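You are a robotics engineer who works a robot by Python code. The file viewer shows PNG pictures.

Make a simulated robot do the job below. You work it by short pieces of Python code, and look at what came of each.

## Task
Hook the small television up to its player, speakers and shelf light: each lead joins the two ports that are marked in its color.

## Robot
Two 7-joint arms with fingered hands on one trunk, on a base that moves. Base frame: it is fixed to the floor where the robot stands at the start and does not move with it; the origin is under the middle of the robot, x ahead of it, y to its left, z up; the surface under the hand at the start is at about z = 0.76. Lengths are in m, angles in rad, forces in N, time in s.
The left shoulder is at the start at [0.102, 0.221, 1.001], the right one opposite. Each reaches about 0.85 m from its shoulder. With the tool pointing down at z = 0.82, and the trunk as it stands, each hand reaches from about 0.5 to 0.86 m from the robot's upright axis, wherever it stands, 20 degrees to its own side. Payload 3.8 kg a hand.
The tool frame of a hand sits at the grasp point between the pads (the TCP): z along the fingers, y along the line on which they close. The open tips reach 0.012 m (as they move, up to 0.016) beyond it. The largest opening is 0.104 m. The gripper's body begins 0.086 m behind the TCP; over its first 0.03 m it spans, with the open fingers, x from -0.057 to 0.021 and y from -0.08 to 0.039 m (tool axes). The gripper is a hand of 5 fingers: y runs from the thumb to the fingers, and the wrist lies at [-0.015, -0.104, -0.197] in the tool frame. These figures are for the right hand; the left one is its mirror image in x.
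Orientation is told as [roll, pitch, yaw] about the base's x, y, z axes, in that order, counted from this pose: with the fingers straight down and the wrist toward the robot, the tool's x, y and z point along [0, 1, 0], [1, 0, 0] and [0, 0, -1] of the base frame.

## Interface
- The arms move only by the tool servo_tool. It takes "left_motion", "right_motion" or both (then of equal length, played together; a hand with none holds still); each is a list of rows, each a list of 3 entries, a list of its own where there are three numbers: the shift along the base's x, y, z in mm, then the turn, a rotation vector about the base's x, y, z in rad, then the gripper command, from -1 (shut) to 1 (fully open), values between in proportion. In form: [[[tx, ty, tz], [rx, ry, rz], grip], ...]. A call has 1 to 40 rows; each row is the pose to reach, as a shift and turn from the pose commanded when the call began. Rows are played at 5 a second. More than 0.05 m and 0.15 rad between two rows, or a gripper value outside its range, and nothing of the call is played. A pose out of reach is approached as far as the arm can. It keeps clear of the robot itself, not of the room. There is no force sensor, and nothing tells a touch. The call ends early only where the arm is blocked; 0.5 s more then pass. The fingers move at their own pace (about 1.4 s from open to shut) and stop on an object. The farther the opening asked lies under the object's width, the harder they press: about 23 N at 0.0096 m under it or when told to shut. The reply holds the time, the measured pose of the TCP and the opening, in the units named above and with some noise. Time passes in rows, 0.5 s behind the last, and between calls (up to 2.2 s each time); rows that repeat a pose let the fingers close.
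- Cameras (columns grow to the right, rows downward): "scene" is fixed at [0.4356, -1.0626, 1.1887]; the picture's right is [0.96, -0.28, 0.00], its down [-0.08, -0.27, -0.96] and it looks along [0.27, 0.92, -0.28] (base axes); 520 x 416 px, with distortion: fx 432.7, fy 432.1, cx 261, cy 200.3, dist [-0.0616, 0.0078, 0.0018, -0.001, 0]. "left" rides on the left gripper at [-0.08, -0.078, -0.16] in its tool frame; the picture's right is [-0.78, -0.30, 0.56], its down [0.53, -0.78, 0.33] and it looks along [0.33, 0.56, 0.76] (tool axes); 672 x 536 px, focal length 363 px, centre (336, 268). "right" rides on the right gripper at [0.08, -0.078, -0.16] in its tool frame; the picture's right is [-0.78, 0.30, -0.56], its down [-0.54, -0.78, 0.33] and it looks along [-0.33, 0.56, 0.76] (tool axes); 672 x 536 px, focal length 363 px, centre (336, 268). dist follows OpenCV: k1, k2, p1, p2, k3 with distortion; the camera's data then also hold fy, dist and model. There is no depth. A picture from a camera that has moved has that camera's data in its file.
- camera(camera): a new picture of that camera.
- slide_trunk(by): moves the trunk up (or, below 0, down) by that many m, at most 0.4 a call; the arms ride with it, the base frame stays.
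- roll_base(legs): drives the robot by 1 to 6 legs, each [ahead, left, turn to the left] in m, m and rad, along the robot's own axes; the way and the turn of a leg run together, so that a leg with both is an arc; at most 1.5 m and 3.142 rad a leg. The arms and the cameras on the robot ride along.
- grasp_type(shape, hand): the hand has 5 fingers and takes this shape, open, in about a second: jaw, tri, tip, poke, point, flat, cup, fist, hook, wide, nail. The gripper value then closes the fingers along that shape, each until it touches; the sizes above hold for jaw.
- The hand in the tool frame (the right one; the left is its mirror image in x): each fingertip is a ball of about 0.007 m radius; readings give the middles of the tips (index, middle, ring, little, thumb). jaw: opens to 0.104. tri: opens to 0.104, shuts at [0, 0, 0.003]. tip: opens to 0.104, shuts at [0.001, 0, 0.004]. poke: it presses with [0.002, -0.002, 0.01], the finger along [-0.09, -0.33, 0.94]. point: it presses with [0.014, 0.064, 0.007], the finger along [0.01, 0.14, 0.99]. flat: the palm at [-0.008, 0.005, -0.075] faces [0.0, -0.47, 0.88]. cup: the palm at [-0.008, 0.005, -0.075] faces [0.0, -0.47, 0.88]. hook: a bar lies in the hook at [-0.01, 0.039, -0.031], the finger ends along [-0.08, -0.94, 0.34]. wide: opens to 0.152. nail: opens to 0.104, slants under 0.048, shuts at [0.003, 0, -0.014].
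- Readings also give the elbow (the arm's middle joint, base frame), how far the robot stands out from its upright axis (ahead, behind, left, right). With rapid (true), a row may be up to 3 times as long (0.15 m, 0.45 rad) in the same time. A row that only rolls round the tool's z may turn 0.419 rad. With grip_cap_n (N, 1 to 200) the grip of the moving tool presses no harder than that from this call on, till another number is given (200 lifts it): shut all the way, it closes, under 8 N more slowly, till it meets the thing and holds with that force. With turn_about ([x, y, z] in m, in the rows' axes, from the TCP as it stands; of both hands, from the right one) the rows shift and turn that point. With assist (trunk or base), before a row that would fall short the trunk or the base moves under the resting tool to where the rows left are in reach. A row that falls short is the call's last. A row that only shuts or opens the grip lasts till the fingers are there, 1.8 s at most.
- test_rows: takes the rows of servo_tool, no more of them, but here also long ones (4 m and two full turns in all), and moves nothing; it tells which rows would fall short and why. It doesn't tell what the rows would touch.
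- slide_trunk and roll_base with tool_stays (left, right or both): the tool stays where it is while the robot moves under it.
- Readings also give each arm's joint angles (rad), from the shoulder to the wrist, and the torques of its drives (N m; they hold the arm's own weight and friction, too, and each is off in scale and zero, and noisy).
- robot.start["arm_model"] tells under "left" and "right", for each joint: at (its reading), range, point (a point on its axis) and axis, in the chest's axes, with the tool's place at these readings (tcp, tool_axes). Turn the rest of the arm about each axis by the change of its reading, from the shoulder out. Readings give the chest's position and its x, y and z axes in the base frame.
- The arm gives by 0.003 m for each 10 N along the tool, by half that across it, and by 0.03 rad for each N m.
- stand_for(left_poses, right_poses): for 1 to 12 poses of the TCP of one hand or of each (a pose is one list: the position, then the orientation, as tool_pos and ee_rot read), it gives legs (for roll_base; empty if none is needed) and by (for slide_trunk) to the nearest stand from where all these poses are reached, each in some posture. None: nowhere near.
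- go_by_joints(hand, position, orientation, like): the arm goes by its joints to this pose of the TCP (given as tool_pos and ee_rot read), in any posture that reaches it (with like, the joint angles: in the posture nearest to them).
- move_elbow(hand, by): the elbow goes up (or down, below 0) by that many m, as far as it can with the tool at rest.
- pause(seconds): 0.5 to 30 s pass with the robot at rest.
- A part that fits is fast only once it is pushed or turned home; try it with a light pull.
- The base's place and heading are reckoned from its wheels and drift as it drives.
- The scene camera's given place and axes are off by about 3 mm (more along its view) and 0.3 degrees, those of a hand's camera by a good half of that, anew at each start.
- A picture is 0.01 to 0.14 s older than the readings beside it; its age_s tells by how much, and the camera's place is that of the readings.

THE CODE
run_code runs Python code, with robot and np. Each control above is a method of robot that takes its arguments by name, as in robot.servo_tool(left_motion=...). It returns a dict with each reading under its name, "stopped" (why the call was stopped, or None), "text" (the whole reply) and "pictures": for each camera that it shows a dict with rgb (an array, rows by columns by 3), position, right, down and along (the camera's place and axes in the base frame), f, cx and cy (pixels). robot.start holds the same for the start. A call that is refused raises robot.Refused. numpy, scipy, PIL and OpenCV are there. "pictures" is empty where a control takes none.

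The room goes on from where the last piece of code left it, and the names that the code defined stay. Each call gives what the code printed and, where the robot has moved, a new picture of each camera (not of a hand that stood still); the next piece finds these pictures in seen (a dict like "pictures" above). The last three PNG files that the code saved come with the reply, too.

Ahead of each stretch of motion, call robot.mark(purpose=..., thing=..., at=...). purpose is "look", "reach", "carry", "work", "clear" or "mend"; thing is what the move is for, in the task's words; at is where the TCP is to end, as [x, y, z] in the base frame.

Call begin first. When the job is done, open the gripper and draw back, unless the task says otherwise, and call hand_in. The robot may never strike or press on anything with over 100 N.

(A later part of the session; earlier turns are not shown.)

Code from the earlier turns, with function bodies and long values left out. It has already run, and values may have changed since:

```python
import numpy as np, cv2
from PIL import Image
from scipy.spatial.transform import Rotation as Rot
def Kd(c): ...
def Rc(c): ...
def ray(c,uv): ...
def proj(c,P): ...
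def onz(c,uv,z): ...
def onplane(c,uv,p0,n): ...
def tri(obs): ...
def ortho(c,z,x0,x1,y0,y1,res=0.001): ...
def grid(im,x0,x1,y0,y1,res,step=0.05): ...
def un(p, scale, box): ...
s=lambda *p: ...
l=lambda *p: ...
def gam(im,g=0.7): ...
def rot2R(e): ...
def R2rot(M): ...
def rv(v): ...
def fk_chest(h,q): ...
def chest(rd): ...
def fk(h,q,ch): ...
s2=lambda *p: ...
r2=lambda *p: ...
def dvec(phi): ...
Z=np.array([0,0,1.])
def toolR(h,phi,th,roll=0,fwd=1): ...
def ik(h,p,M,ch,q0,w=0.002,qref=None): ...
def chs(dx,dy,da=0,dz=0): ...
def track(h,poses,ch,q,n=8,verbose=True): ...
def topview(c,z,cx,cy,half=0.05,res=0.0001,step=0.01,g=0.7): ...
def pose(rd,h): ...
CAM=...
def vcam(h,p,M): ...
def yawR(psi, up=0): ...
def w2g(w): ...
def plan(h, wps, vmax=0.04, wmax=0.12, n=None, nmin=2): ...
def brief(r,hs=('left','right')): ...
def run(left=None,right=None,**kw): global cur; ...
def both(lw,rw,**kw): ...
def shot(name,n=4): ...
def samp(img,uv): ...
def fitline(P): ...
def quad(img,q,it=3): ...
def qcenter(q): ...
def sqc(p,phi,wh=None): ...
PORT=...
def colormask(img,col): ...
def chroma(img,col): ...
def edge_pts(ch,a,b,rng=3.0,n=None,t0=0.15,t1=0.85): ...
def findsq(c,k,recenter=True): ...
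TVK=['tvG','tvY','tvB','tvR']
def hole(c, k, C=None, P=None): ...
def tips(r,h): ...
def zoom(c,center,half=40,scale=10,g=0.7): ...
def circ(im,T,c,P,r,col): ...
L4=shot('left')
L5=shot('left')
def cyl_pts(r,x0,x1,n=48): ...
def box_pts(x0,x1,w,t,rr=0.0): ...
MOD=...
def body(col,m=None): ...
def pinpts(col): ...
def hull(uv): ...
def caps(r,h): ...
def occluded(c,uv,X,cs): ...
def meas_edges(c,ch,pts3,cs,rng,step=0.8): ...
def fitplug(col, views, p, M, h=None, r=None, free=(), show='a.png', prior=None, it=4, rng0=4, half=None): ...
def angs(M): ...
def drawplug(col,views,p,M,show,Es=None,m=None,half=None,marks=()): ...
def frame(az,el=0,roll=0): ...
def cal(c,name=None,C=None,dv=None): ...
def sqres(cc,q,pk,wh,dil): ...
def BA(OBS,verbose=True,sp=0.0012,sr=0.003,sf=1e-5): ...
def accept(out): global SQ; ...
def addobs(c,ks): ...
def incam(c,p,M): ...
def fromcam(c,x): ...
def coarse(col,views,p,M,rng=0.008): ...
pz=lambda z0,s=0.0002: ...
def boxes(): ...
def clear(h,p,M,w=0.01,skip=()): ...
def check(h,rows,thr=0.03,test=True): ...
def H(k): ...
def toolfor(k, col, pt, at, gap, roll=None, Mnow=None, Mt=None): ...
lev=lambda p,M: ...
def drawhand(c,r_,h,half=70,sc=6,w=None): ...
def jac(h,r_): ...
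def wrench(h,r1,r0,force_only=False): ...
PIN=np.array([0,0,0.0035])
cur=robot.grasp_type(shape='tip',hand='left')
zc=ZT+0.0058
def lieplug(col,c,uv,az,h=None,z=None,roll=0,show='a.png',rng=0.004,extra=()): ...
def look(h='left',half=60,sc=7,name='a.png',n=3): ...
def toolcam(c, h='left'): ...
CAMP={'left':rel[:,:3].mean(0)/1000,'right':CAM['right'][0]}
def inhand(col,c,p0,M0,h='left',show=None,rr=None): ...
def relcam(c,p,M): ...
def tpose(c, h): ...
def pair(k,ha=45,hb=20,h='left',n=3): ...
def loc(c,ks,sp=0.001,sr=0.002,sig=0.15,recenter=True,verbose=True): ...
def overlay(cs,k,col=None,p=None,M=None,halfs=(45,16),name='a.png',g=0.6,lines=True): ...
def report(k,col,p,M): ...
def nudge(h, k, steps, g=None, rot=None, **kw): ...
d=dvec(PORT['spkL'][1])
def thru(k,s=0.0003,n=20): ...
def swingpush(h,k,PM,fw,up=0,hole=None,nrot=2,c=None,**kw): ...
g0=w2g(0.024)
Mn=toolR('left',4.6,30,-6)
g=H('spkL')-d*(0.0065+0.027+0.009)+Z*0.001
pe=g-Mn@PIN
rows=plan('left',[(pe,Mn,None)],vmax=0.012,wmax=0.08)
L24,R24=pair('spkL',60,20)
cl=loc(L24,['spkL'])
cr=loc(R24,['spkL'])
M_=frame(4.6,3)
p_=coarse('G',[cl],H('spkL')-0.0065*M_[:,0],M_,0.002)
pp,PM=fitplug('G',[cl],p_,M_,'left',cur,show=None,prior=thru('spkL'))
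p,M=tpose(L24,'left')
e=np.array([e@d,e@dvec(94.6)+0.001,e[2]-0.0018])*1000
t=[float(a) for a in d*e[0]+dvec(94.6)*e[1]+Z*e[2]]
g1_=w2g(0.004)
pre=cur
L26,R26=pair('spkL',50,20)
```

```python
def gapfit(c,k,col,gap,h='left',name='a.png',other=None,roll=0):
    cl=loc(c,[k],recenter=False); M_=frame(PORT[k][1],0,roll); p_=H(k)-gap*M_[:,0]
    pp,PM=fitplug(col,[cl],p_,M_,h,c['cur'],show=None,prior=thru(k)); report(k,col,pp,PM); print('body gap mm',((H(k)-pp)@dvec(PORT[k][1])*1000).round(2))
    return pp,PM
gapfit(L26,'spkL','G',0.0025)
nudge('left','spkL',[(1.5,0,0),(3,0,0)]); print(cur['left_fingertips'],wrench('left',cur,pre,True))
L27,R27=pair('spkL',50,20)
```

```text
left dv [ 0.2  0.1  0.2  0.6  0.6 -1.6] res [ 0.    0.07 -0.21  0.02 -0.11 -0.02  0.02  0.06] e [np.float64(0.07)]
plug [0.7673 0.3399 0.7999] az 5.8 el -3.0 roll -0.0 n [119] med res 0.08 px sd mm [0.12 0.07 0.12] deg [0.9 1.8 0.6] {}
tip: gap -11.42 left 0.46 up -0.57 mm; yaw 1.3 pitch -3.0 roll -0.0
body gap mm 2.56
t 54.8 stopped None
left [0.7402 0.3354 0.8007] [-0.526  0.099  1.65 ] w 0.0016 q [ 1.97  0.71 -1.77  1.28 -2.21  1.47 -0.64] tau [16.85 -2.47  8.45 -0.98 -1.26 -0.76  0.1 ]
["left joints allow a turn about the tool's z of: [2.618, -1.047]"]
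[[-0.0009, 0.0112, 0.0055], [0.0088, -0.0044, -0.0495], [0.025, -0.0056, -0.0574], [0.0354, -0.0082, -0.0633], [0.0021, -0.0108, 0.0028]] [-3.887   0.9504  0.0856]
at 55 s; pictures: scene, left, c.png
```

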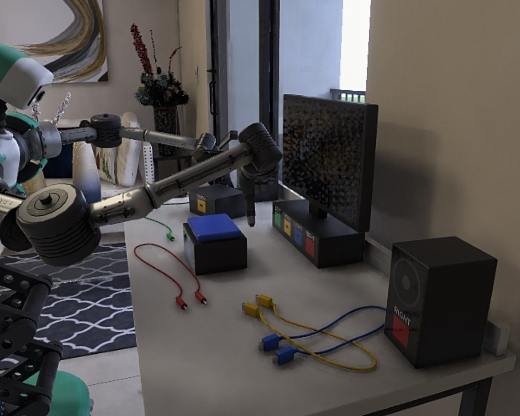

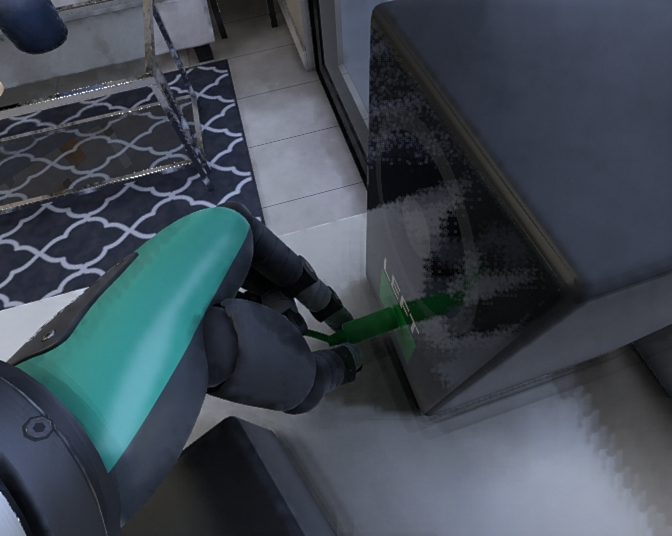

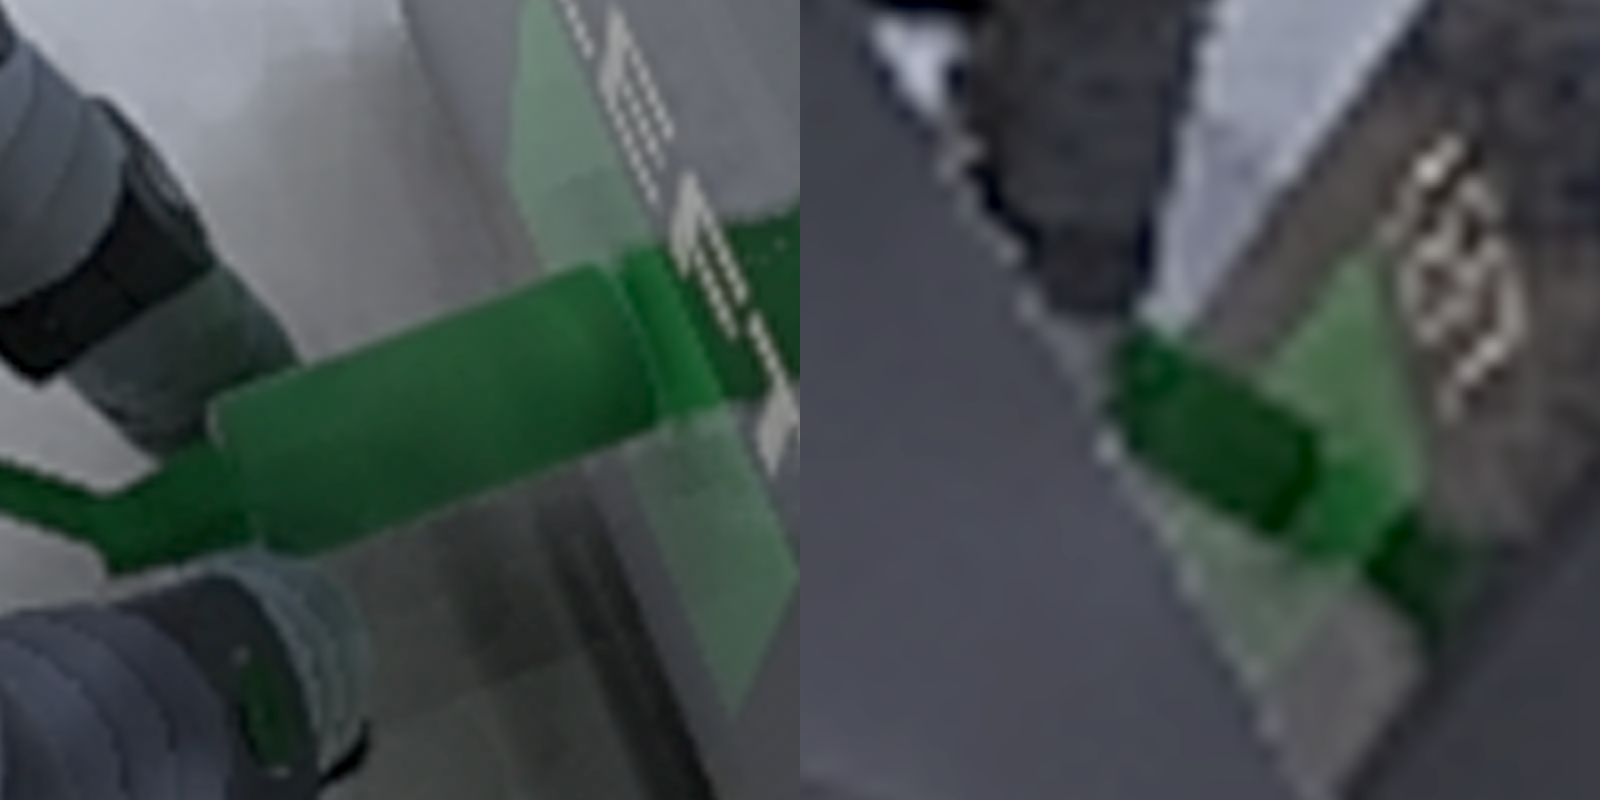

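```python
gapfit(L27,'spkL','G',0.0005)
nudge('left','spkL',[(1.5,0,0.7),(3,0,1.4),(4,0,1.6)]); print(cur['left_fingertips'],wrench('left',cur,pre,True))
L28=shot('left'); gapfit(L28,'spkL','G',0.0005)
```

```text
left dv [-0.8 -0.4  0.  -0.1  1.9 -1. ] res [-0.09 -0.   -0.03 -0.04 -0.01  0.02 -0.1   0.05] e [np.float64(0.08)]
plug [0.769  0.3396 0.7999] az 9.2 el -7.2 roll 0.3 n [108] med res 0.07 px sd mm [0.17 0.07 0.11] deg [0.9 2.7 0.9] {}
tip: gap -12.99 left 0.89 up -1.64 mm; yaw 4.6 pitch -7.2 roll 0.3
body gap mm 0.85
t 55.7 stopped None
left [0.7449 0.3366 0.8011] [-0.528  0.099  1.652] w 0.0015 q [ 1.97  0.69 -1.76  1.25 -2.2   1.47 -0.65] tau [17.4  -2.01  8.2  -1.69 -1.35 -0.52  0.14]
["left joints allow a turn about the tool's z of: [2.618, -1.047]"]
[[-0.0009, 0.0112, 0.0055], [0.0088, -0.0044, -0.0495], [0.025, -0.0056, -0.0574], [0.0354, -0.0082, -0.0633], [0.0014, -0.0116, 0.003]] [-3.3435 -0.141  -0.3395]
left dv [-0.2 -0.1  0.5  0.  -0.3 -1.4] res [-0.17  0.12  0.04 -0.03  0.14 -0.08 -0.09  0.11] e [np.float64(0.15)]
plug [0.7684 0.3397 0.8002] az 9.9 el -14.8 roll 0.7 n [99] med res 0.03 px sd mm [0.3  0.09 0.19] deg [0.9 3.2 1.1] {}
tip: gap -11.97 left 1.12 up -3.18 mm; yaw 5.3 pitch -14.8 roll 0.7
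body gap mm 1.51
at 56 s; pictures: scene, left
```

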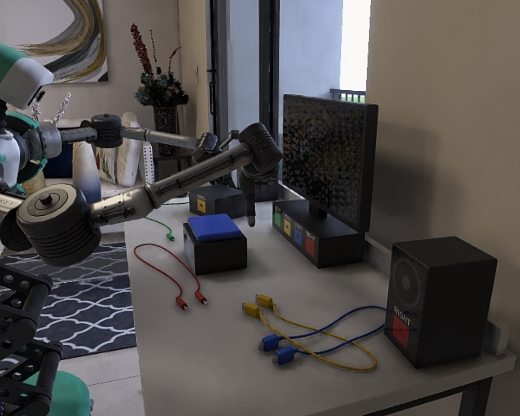

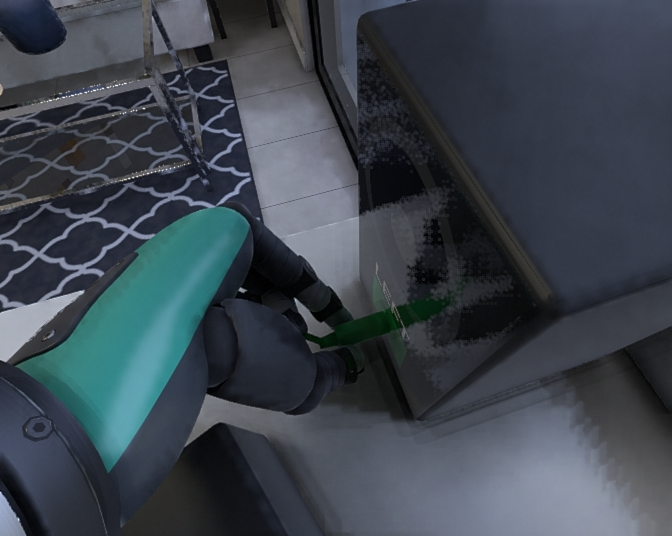

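```python
nudge('left','spkL',[(-2,0,0.5),(-4,0,1)]); print(cur['left_fingertips'],wrench('left',cur,pre,True))
L29=shot('left')
robot.mark(purpose='clear',thing='green lead',at=[0.72,0.337,0.83])
run([[[0,0,0],[0,0,0],w2g(0.03)],[[-6,0,8],[0,0,0],w2g(0.03)],[[-16,0,22],[0,0,0],w2g(0.03)]])
L30,R30=pair('spkL',50,20)
gapfit(L30,'spkL','G',0.0005)
```

```text
t 56.4 stopped None
left [0.7414 0.3356 0.8013] [-0.529  0.099  1.65 ] w 0.0015 q [ 1.97  0.7  -1.76  1.27 -2.21  1.47 -0.64] tau [16.81 -1.34  8.22 -0.21 -0.57  0.2   0.05]
["left joints allow a turn about the tool's z of: [2.618, -1.047]"]
[[-0.0009, 0.0112, 0.0055], [0.0088, -0.0044, -0.0495], [0.025, -0.0056, -0.0574], [0.0354, -0.0082, -0.0633], [0.0005, -0.0129, 0.0035]] [ 2.9246  1.7133 -1.4116]
t 58.6 stopped None
left [0.7243 0.3349 0.8244] [-0.529  0.099  1.65 ] w 0.0277 q [ 2.02  0.76 -1.75  1.38 -2.2   1.53 -0.63] tau [15.75 -0.07  7.89 -0.74 -0.73  0.3  -0.03]
["left joints allow a turn about the tool's z of: [2.094, -1.396]"]
left dv [ 0.1 -0.6  0.3 -0.4  0.7 -1. ] res [-0.1   0.01 -0.02  0.    0.01  0.03 -0.09  0.05] e [np.float64(0.08)]
plug [0.7687 0.3398 0.7999] az 6.0 el -5.0 roll 0.1 n [105] med res 0.05 px sd mm [0.22 0.09 0.12] deg [0.9 3.2 0.9] {}
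tip: gap -12.75 left 0.33 up -1.11 mm; yaw 1.4 pitch -5.0 roll 0.1
body gap mm 1.2
at 59 s; pictures: scene, left, c.png
```

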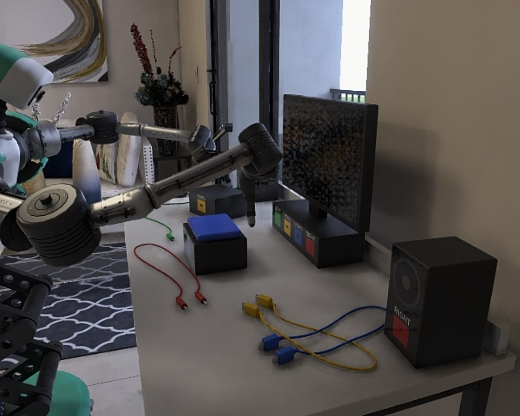

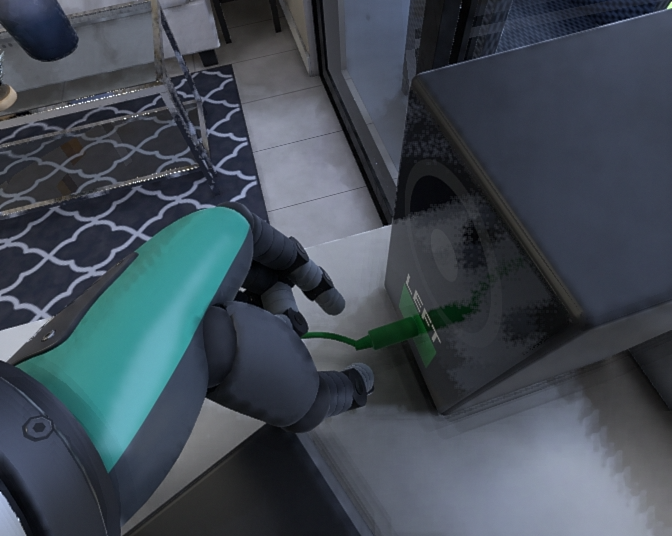

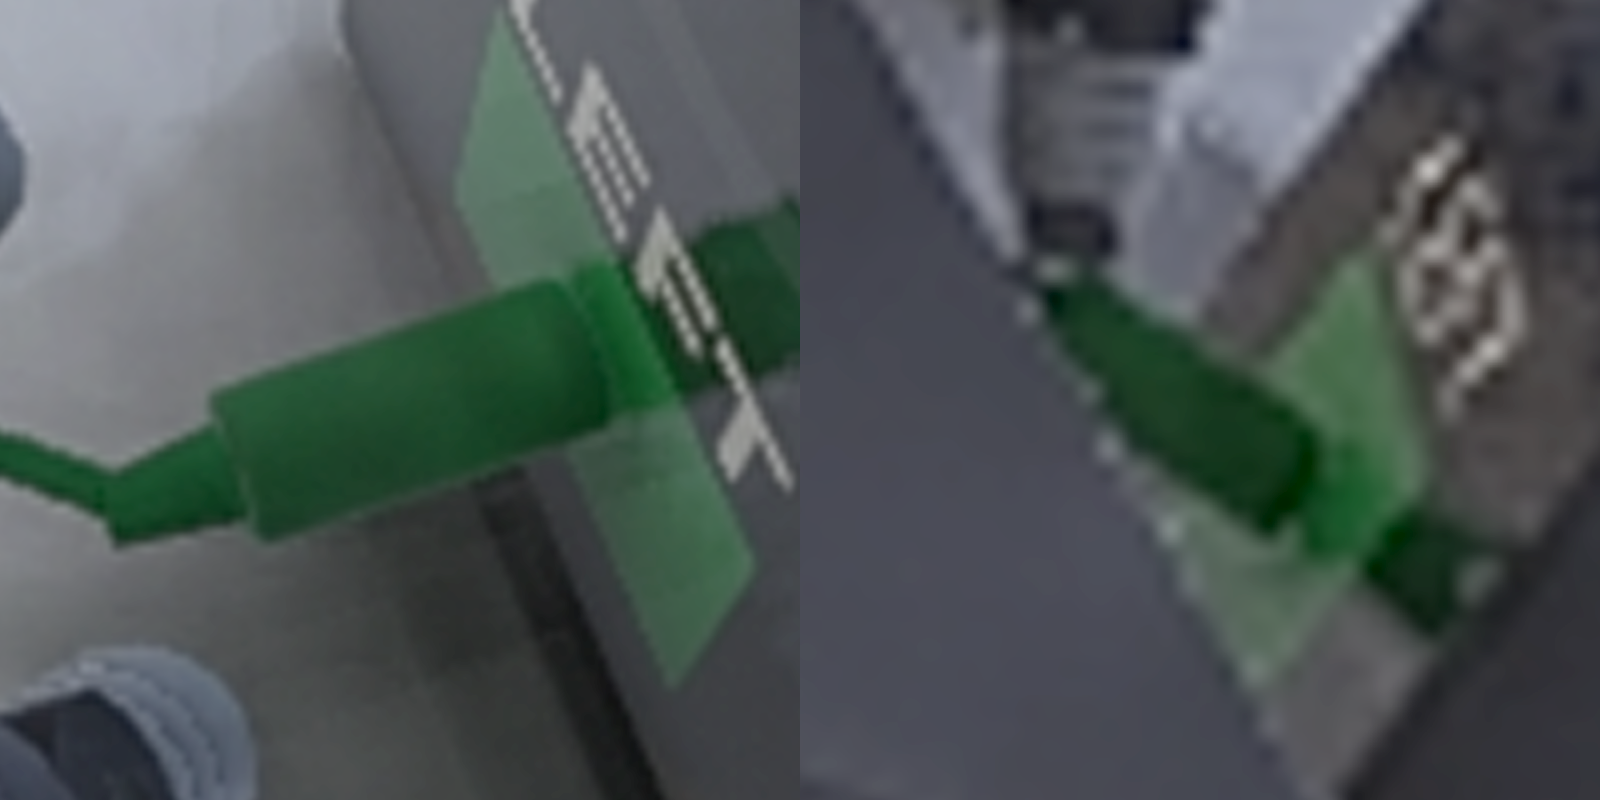

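```python
def axisview(c,k,w=0.012,x0=-0.045,x1=0.012,res=0.00005):
    d=dvec(PORT[k][1]); u=dvec(PORT[k][1]+90); v=c['position']-H(k); v-=d*(v@d); v/=np.linalg.norm(v); u=np.cross(v,d)
    U,X=np.meshgrid(np.arange(w,-w,-res),np.arange(x0,x1,res),indexing='ij'); P=H(k)+X[...,None]*d+U[...,None]*u
    uv=proj(c,P).astype(np.float32); im=gam(cv2.remap(c['rgb'],uv[...,0],uv[...,1],cv2.INTER_CUBIC),0.6).copy()
    for x in np.arange(-0.04,0.011,0.005):
        j=int(round((x-x0)/res)); im[::8,j]=(255,255,0); cv2.putText(im,'%d'%round(x*1000),(j+2,12),0,0.4,(255,255,0))
    return im
Image.fromarray(np.vstack([axisview(cal(c),'spkL',0.009) for c in(L24,L26,L27,L30)])).save('a.png')
```

```text
at 59 s; pictures: a.png
```

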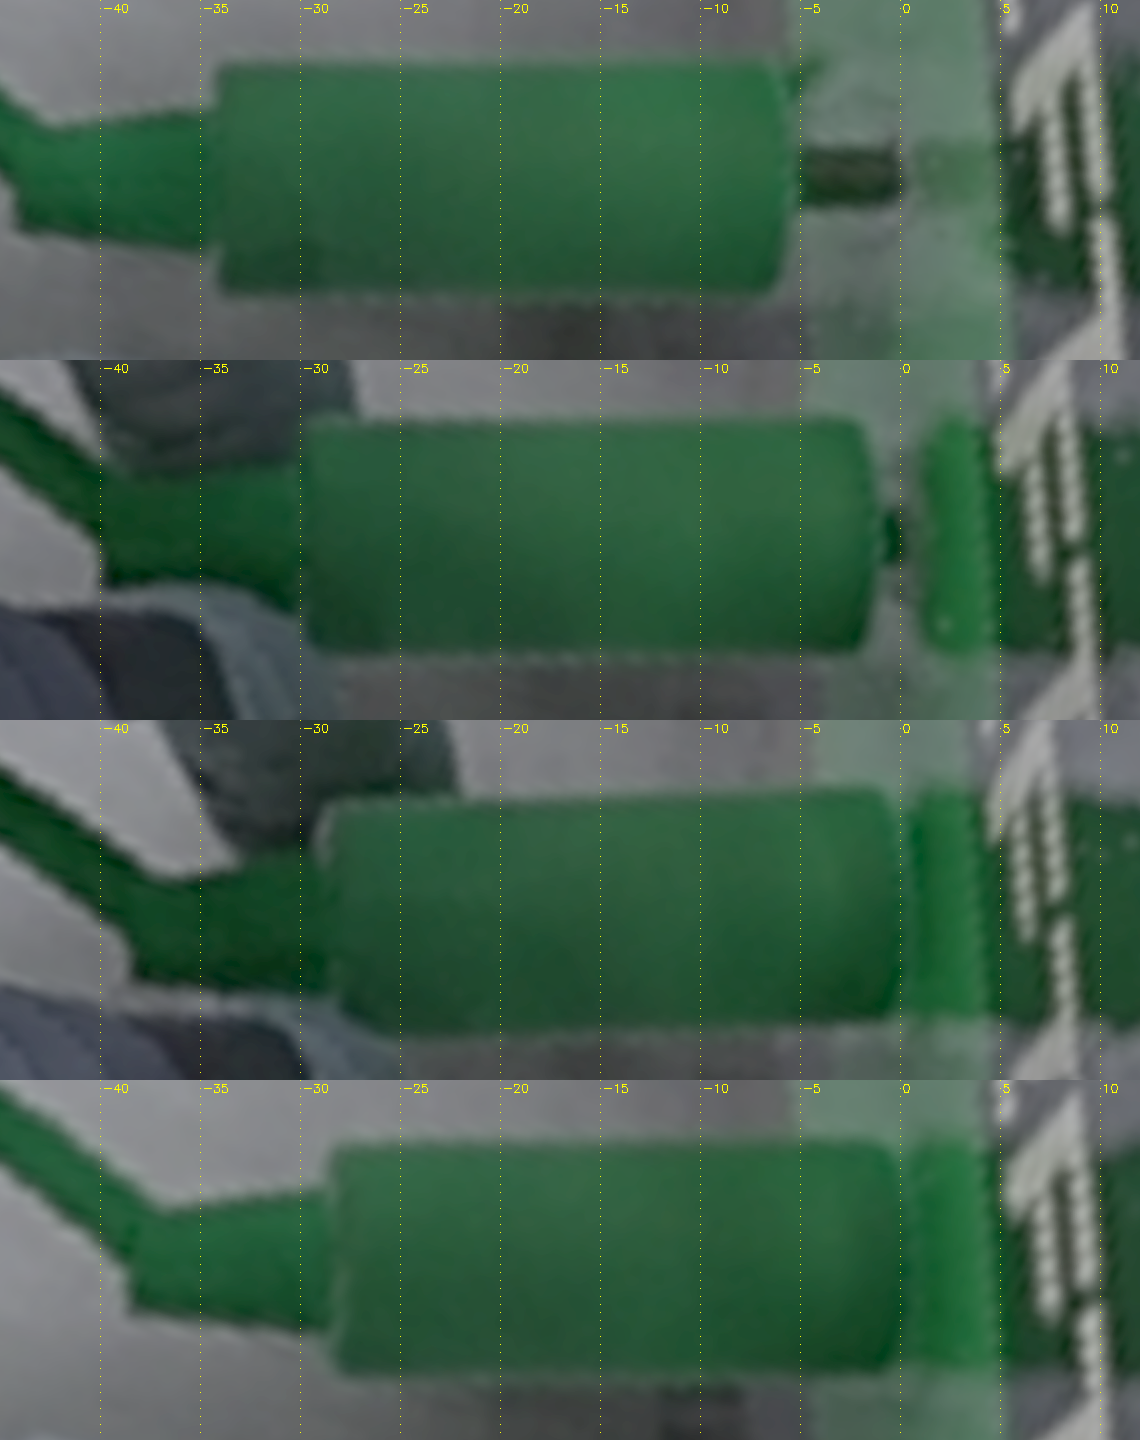

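```python
robot.mark(purpose='reach',thing='green lead',at=[0.501,0.036,0.772])
az=-73.5; Mg=toolR('left',az,35,3); g=np.array([0.5057,0.0197,0.7688])-0.015*dvec(az); pe=g-Mg@PIN
p,M=pose(cur,'left')
rows=plan('left',[(p+[-0.02,-0.005,0.05],toolR('left',-2,30,-5),None),([0.60,0.20,0.905],toolR('left',-40,33),None),(pe+[0,0.012,0.07],Mg,None),(pe+[0,0,0.028],Mg,w2g(0.026))],vmax=0.04); check('left',rows)
run(rows)
L31=shot('left'); R31=shot('right')
cl=loc(L31,TVK)
def lie2(col,c,p,az,h,roll=0,z=None,extra=(),show='a.png'):
    return lieplug(col,c,proj(cal(c),np.array(p)-dvec(az)*MOD[col]['L']/2),az,h,z=z,roll=roll,extra=extra,show=show)
pg,Mgp=lie2('G',L31,[0.5057,0.0197,zc],az,'left')
```

```text
15 rows; clearance {'player': (0.0256, 'part', 1, 'row', 0), 'table': (0.0265, 'part', 0, 'row', 14)}
['every row is in reach']
t 62.0 stopped None
left [0.4999 0.0382 0.7987] [-0.607 -0.047  0.293] w 0.0239 q [ 1.97  0.96 -1.83  2.42 -2.6   1.12 -0.9 ] tau [ 9.79 -1.35  7.39 -0.01 -0.89  0.    0.02]
["left joints allow a turn about the tool's z of: [2.443, -4.887]"]
left dv [-0.4  0.6 -0.9 -0.6 -0.6  0.4] res [-0.02  0.01  0.06 -0.06 -0.04 -0.01 -0.1  -0.1   0.1   0.13 -0.07  0.06 -0.05  0.09  0.11  0.02  0.24  0.15  0.21  0.19  0.07  0.07  0.13  0.2
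  0.04  0.03  0.05  0.12  0.01 -0.01  0.01  0.08] e [np.float64(0.09), np.float64(0.1), np.float64(0.08), np.float64(0.07)]
plug [0.5056 0.0194 0.7675] az -74.1 el -0.0 roll 0.0 n [91] med res 0.00 px sd mm [0.08 0.07 0.06] deg [0.9 0.2 0.3] {}
at 62 s; pictures: scene, left, a.png
```

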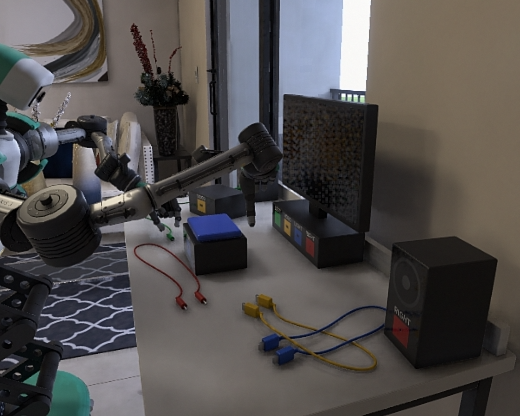

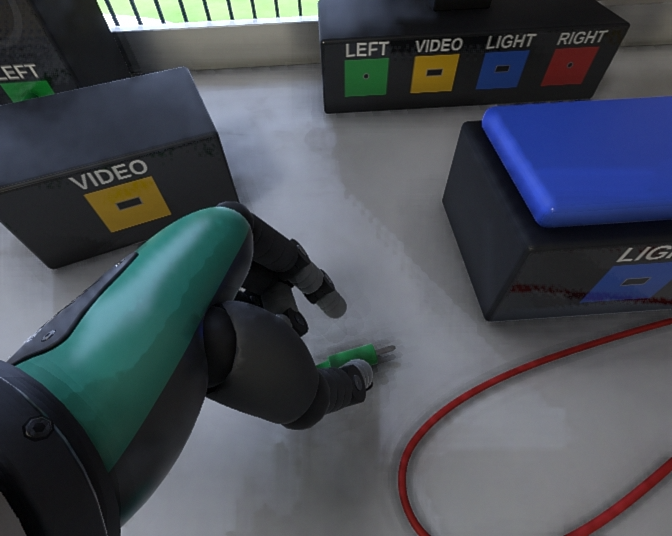

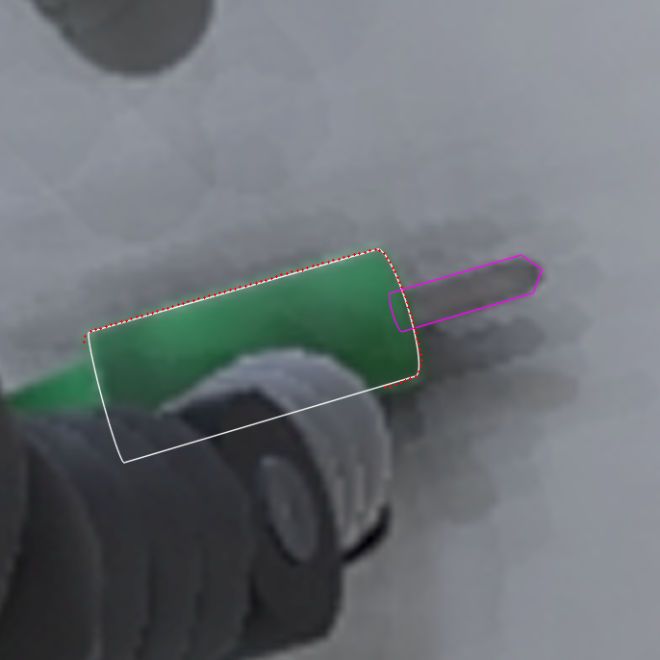

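```python
def vpose(c,h):
    # tool pose from the visually located hand camera
    dv=c.get('dv',np.zeros(6)); A=Rc(c); M=(rv(dv[3:])@A).T@CAM[h][1]; u,s_,vt=np.linalg.svd(M); M=u@vt
    return c['position']+A.T@dv[:3]-M@CAMP[h],M
def relrows(h,c,wps,**kw):
    # like plan, but starting from the visually found pose
    global cur
    keep=cur; p,M=vpose(c,h); cur=dict(cur); cur[h+'_tool_pos']=p; cur[h+'_ee_rot']=R2rot(M)
    try: return plan(h,wps,**kw)
    finally: cur=keep
for c in(L4,L5,L31): print(vpose(c,'left')[0],c['cur']['left_tool_pos'])
az=angs(Mgp)[0]; Mg=toolR('left',az,35,3); g=pg-0.0155*dvec(az); g[2]=0.7686; pe=g-Mg@PIN
rows=relrows('left',L31,[(pe+[0,0,0.012],Mg,None),(pe,Mg,w2g(0.021))],vmax=0.012); rows.append([rows[-1][0],rows[-1][1],-1.0])
free1=cur
run(rows,grip_cap_n=5); print(pe,cur['left_fingertips'],tips(cur,'left')[[0,4]],wrench('left',cur,free1,True))
L32=look(); R32=shot('right')
p,M=pose(cur,'left'); b,_=zoom(R32,proj(cal(R32),p),30,14); Image.fromarray(b).save('b.png')
```

```text
[0.54   0.0459 0.7738] [0.5378, 0.0441, 0.7729]
[0.5393 0.0478 0.7733] [0.5381, 0.0478, 0.7716]
[0.5017 0.0391 0.7989] [0.4999, 0.0382, 0.7987]
t 64.5 stopped None
left [0.4995 0.0342 0.7748] [-0.613 -0.053  0.276] w 0.0051 q [ 1.9   0.95 -1.87  2.4  -2.71  1.1  -0.87] tau [ 8.98 -0.8   5.88  0.53 -0.68  0.15 -0.01]
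["left joints allow a turn about the tool's z of: [0.175, -4.887]"]
[0.5006 0.0362 0.7715] [[-0.0009, 0.0101, 0.0042], [0.0086, -0.004, -0.0501], [0.0255, -0.0071, -0.0587], [0.0353, -0.0079, -0.0648], [-0.0018, -0.0108, 0.0026]] [[0.5102 0.034  0.7724]
 [0.49   0.0284 0.7731]] [ 1.2363 -1.022   1.1468]
at 64 s; pictures: scene, left, a.png, b.png
```

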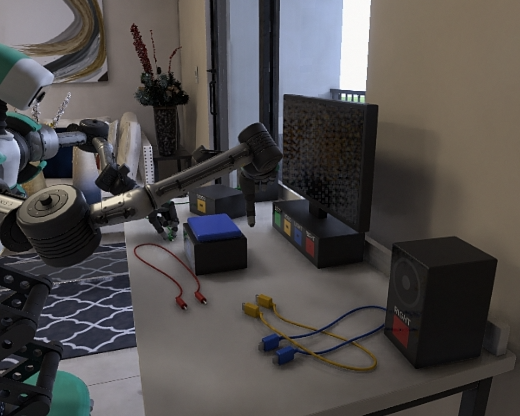

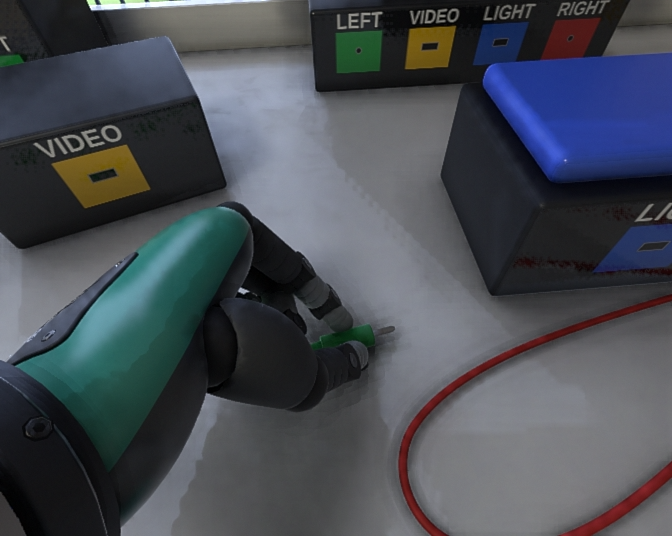

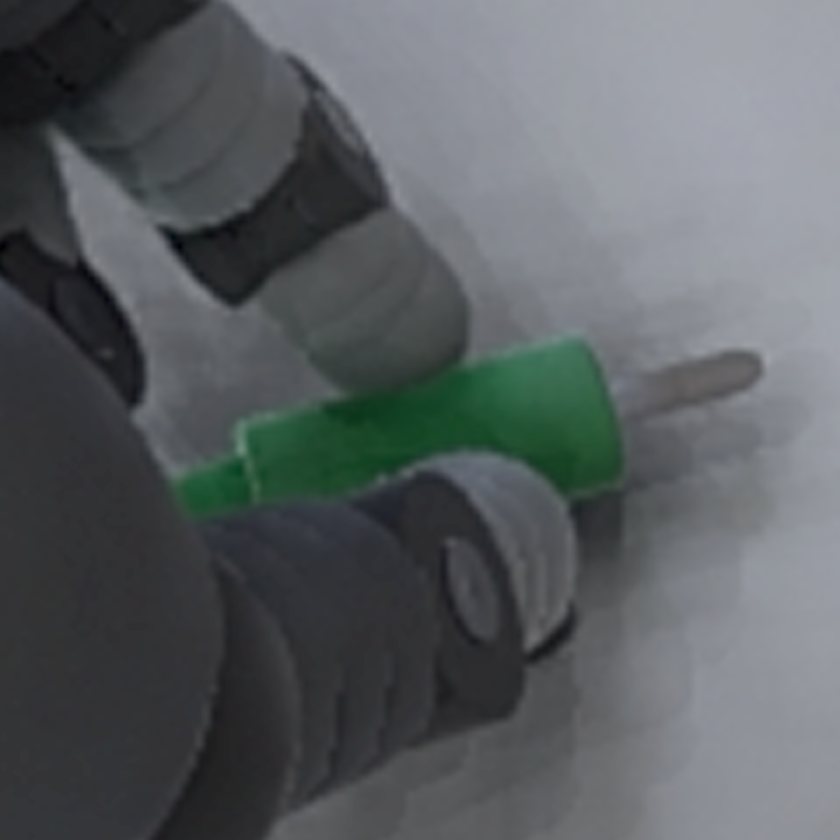

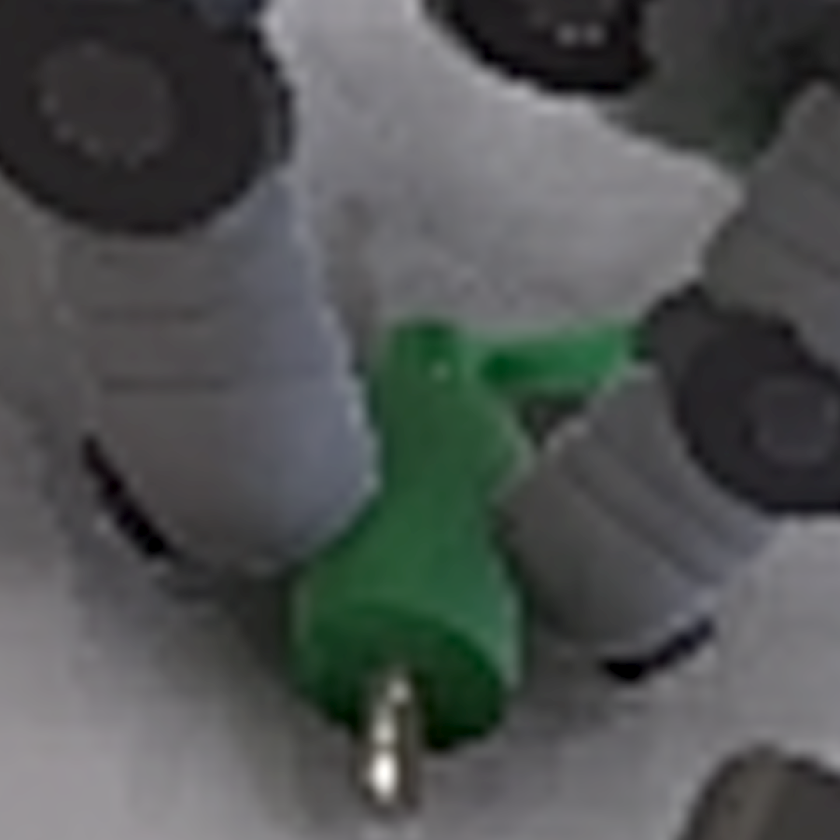

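```python
robot.mark(purpose='mend',thing='green lead',at=[0.5006,0.036,0.7715])
CMD={h:list(pose(cur,h)) for h in('left','right')}; ERR={'left':[],'right':[]}
_run=run
def run(left=None,right=None,**kw):
    r=_run(left,right,**kw)
    for h,m in(('left',left),('right',right)):
        if m is not None:
            CMD[h]=[CMD[h][0]+np.array(m[-1][0])/1000,rv(m[-1][1])@CMD[h][1]]
            p,M=pose(r,h); e=np.r_[(p-CMD[h][0])*1000,Rot.from_matrix(M@CMD[h][1].T).as_rotvec()*1000]; ERR[h].append(e); print(' meas-cmd',e.round(1))
    return r
loc(L32,TVK,verbose=False); print(vpose(L32,'left')[0])
g0=w2g(0.02)
run([[[0,0,0],[0,0,0],g0],[[0,1,-2],[0,0,0],g0],[[0,1.5,-4],[0,0,0],g0]]); print(tips(cur,'left')[[0,4]],wrench('left',cur,free1,True))
L33=look(); R33=shot('right'); loc(L33,TVK,verbose=False); print(vpose(L33,'left')[0])
p,M=pose(cur,'left'); b,_=zoom(R33,proj(cal(R33),p),30,14); Image.fromarray(b).save('b.png')
```

```text
[0.4998 0.0357 0.7728]
t 66.4 stopped None
left [0.4987 0.0355 0.7728] [-0.614 -0.052  0.275] w 0.0203 q [ 1.9   0.95 -1.87  2.4  -2.71  1.09 -0.87] tau [ 7.01  0.25  3.67  0.53  0.24  0.19 -0.36]
["left joints allow a turn about the tool's z of: [0.175, -4.887]"]
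 meas-cmd [-0.8 -0.2  2.  -1.2  0.7 -1.1]
[[0.5168 0.0373 0.7698]
 [0.483  0.0276 0.7699]] [ 3.0555 -1.4471  6.1547]
[0.4995 0.0367 0.7729]
at 66 s; pictures: scene, left, a.png, b.png
```

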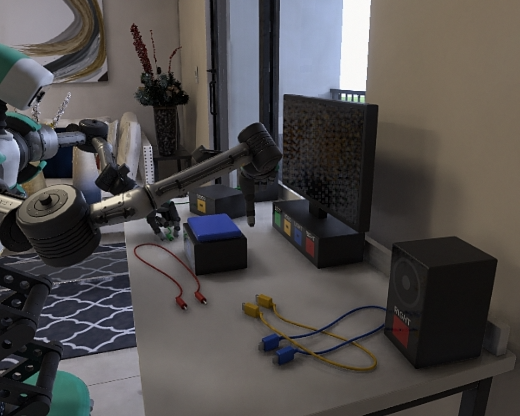

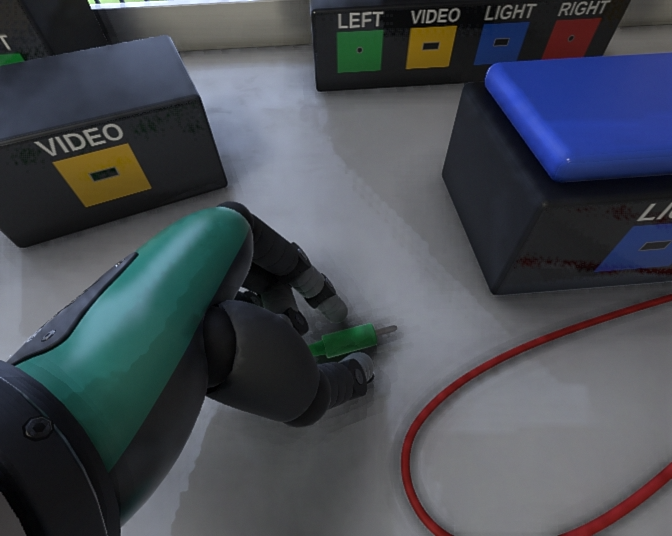

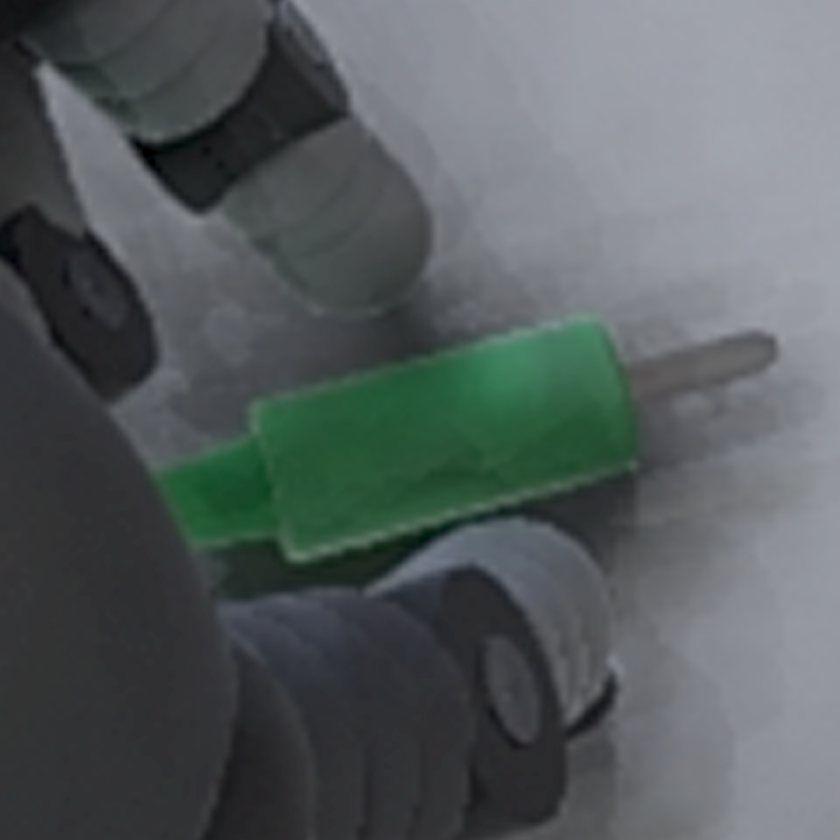

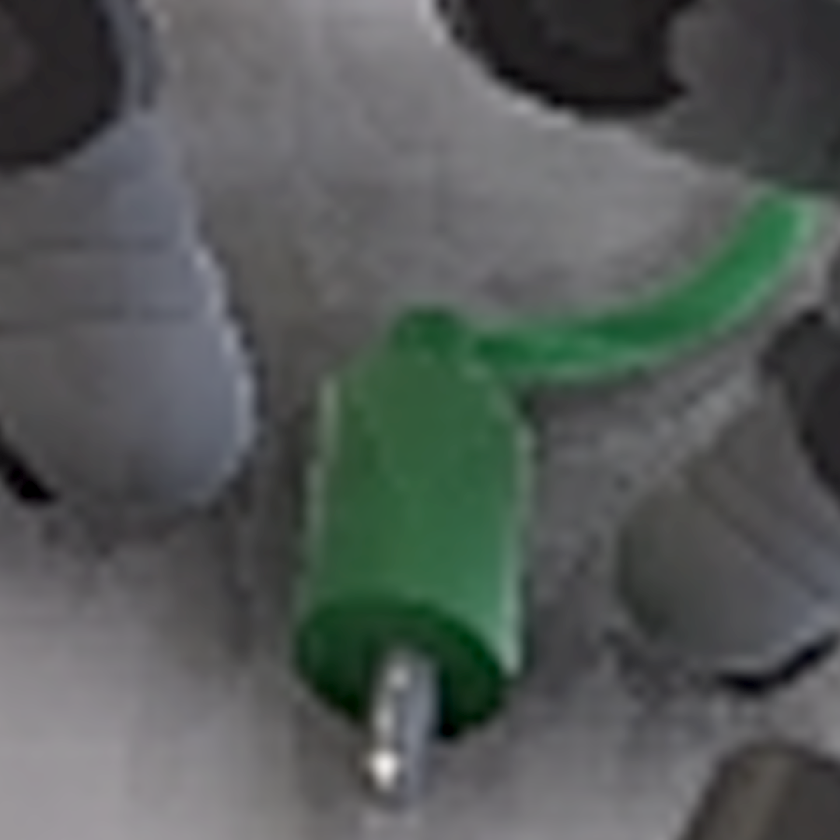

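```python
run([[[0.5,0,2.0],[0,0,0],g0],[[0.5,0,2.6],[0,0,0],w2g(0.017)],[[0.5,0,2.6],[0,0,0],-1]],grip_cap_n=4); print(cur['left_fingertips'],wrench('left',cur,free1,True))
L34=look(); R34=shot('right'); loc(L34,TVK,verbose=False); print(vpose(L34,'left')[0])
p,M=pose(cur,'left'); b,_=zoom(R34,proj(cal(R34),p),30,14); Image.fromarray(b).save('b.png')
```

```text
t 68.3 stopped None
left [0.4989 0.0353 0.7725] [-0.613 -0.054  0.274] w 0.0047 q [ 1.9   0.95 -1.87  2.4  -2.71  1.09 -0.87] tau [ 8.28 -0.16  4.85  0.1  -0.42  0.44 -0.15]
["left joints allow a turn about the tool's z of: [0.175, -4.887]"]
 meas-cmd [-1.1 -0.4 -0.9  0.3 -1.  -2. ]
[[-0.0007, 0.0099, 0.0043], [0.0091, -0.0035, -0.052], [0.0252, -0.0072, -0.0604], [0.0362, -0.008, -0.0665], [-0.0023, -0.0124, 0.0024]] [ 1.2621 -2.1572  3.158 ]
[0.4995 0.0364 0.7726]
at 68 s; pictures: scene, left, a.png, b.png
```

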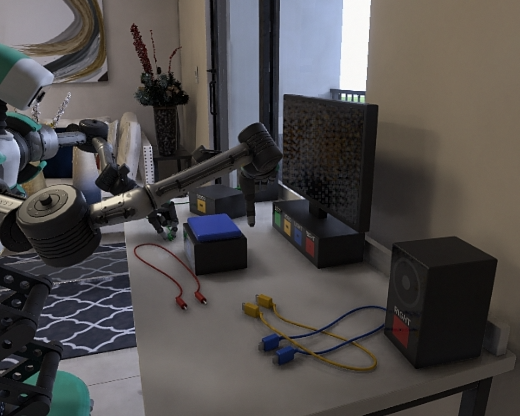

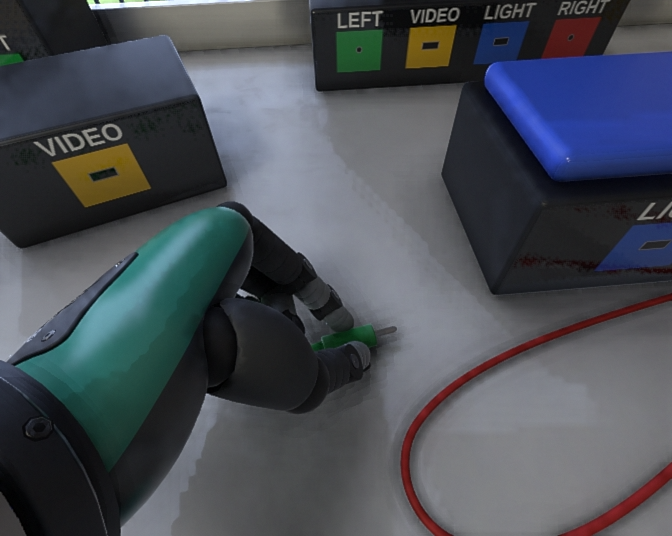

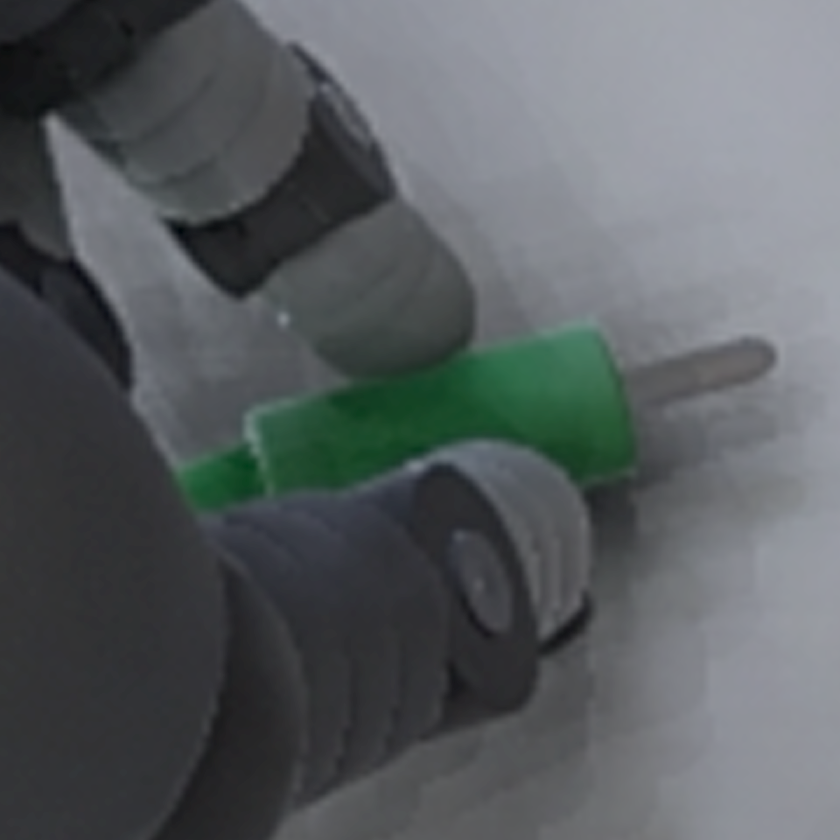

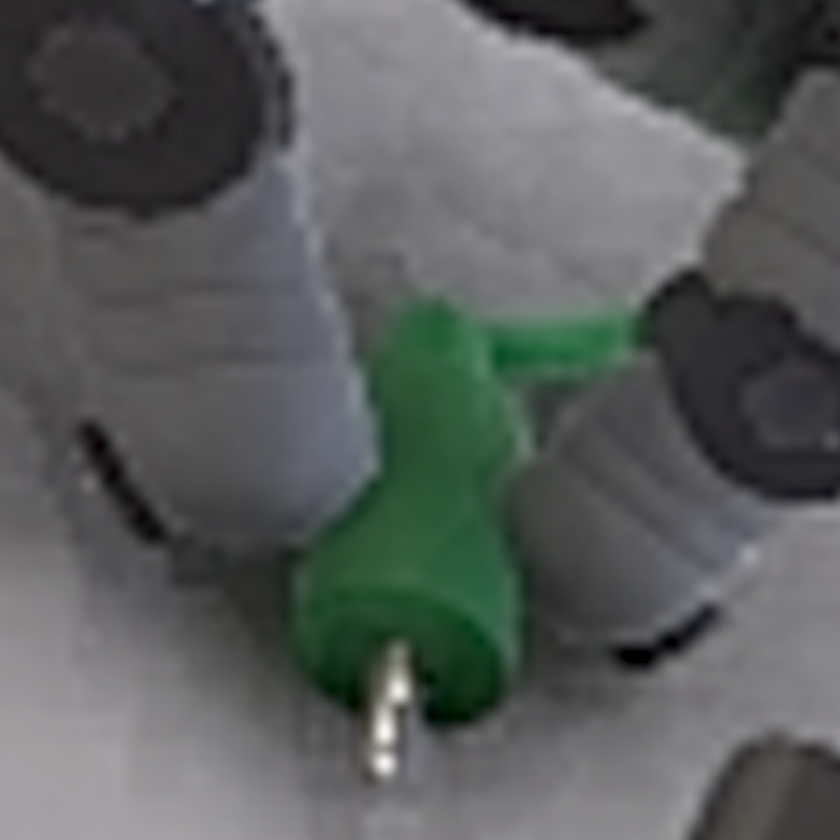

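```python
robot.mark(purpose='carry',thing='green lead',at=[0.765,0.007,0.805])
run([[[0,0,4],[0,0,0],-1],[[1,0,11],[0,0,0],-1],[[3,0,19],[0,0,0],-1]]); print(cur['left_fingertips'])
L35=look(); R35=shot('right')
p,M=pose(cur,'left'); b,_=zoom(R35,proj(cal(R35),p),30,14); Image.fromarray(b).save('b.png')
```

```text
t 69.6 stopped None
left [0.502  0.0339 0.7892] [-0.61  -0.054  0.275] w 0.0057 q [ 1.96  0.95 -1.86  2.4  -2.64  1.1  -0.89] tau [10.62  0.06  7.03  0.19 -0.86 -0.04 -0.03]
["left joints allow a turn about the tool's z of: [2.443, -4.887]"]
 meas-cmd [-1.  -1.8 -3.2  3.2 -0.1 -0.8]
[[-0.0007, 0.0099, 0.0043], [0.0084, -0.0033, -0.0533], [0.0254, -0.0058, -0.0608], [0.0369, -0.007, -0.0667], [-0.0003, -0.0129, 0.0037]]
at 70 s; pictures: scene, left, a.png, b.png
```

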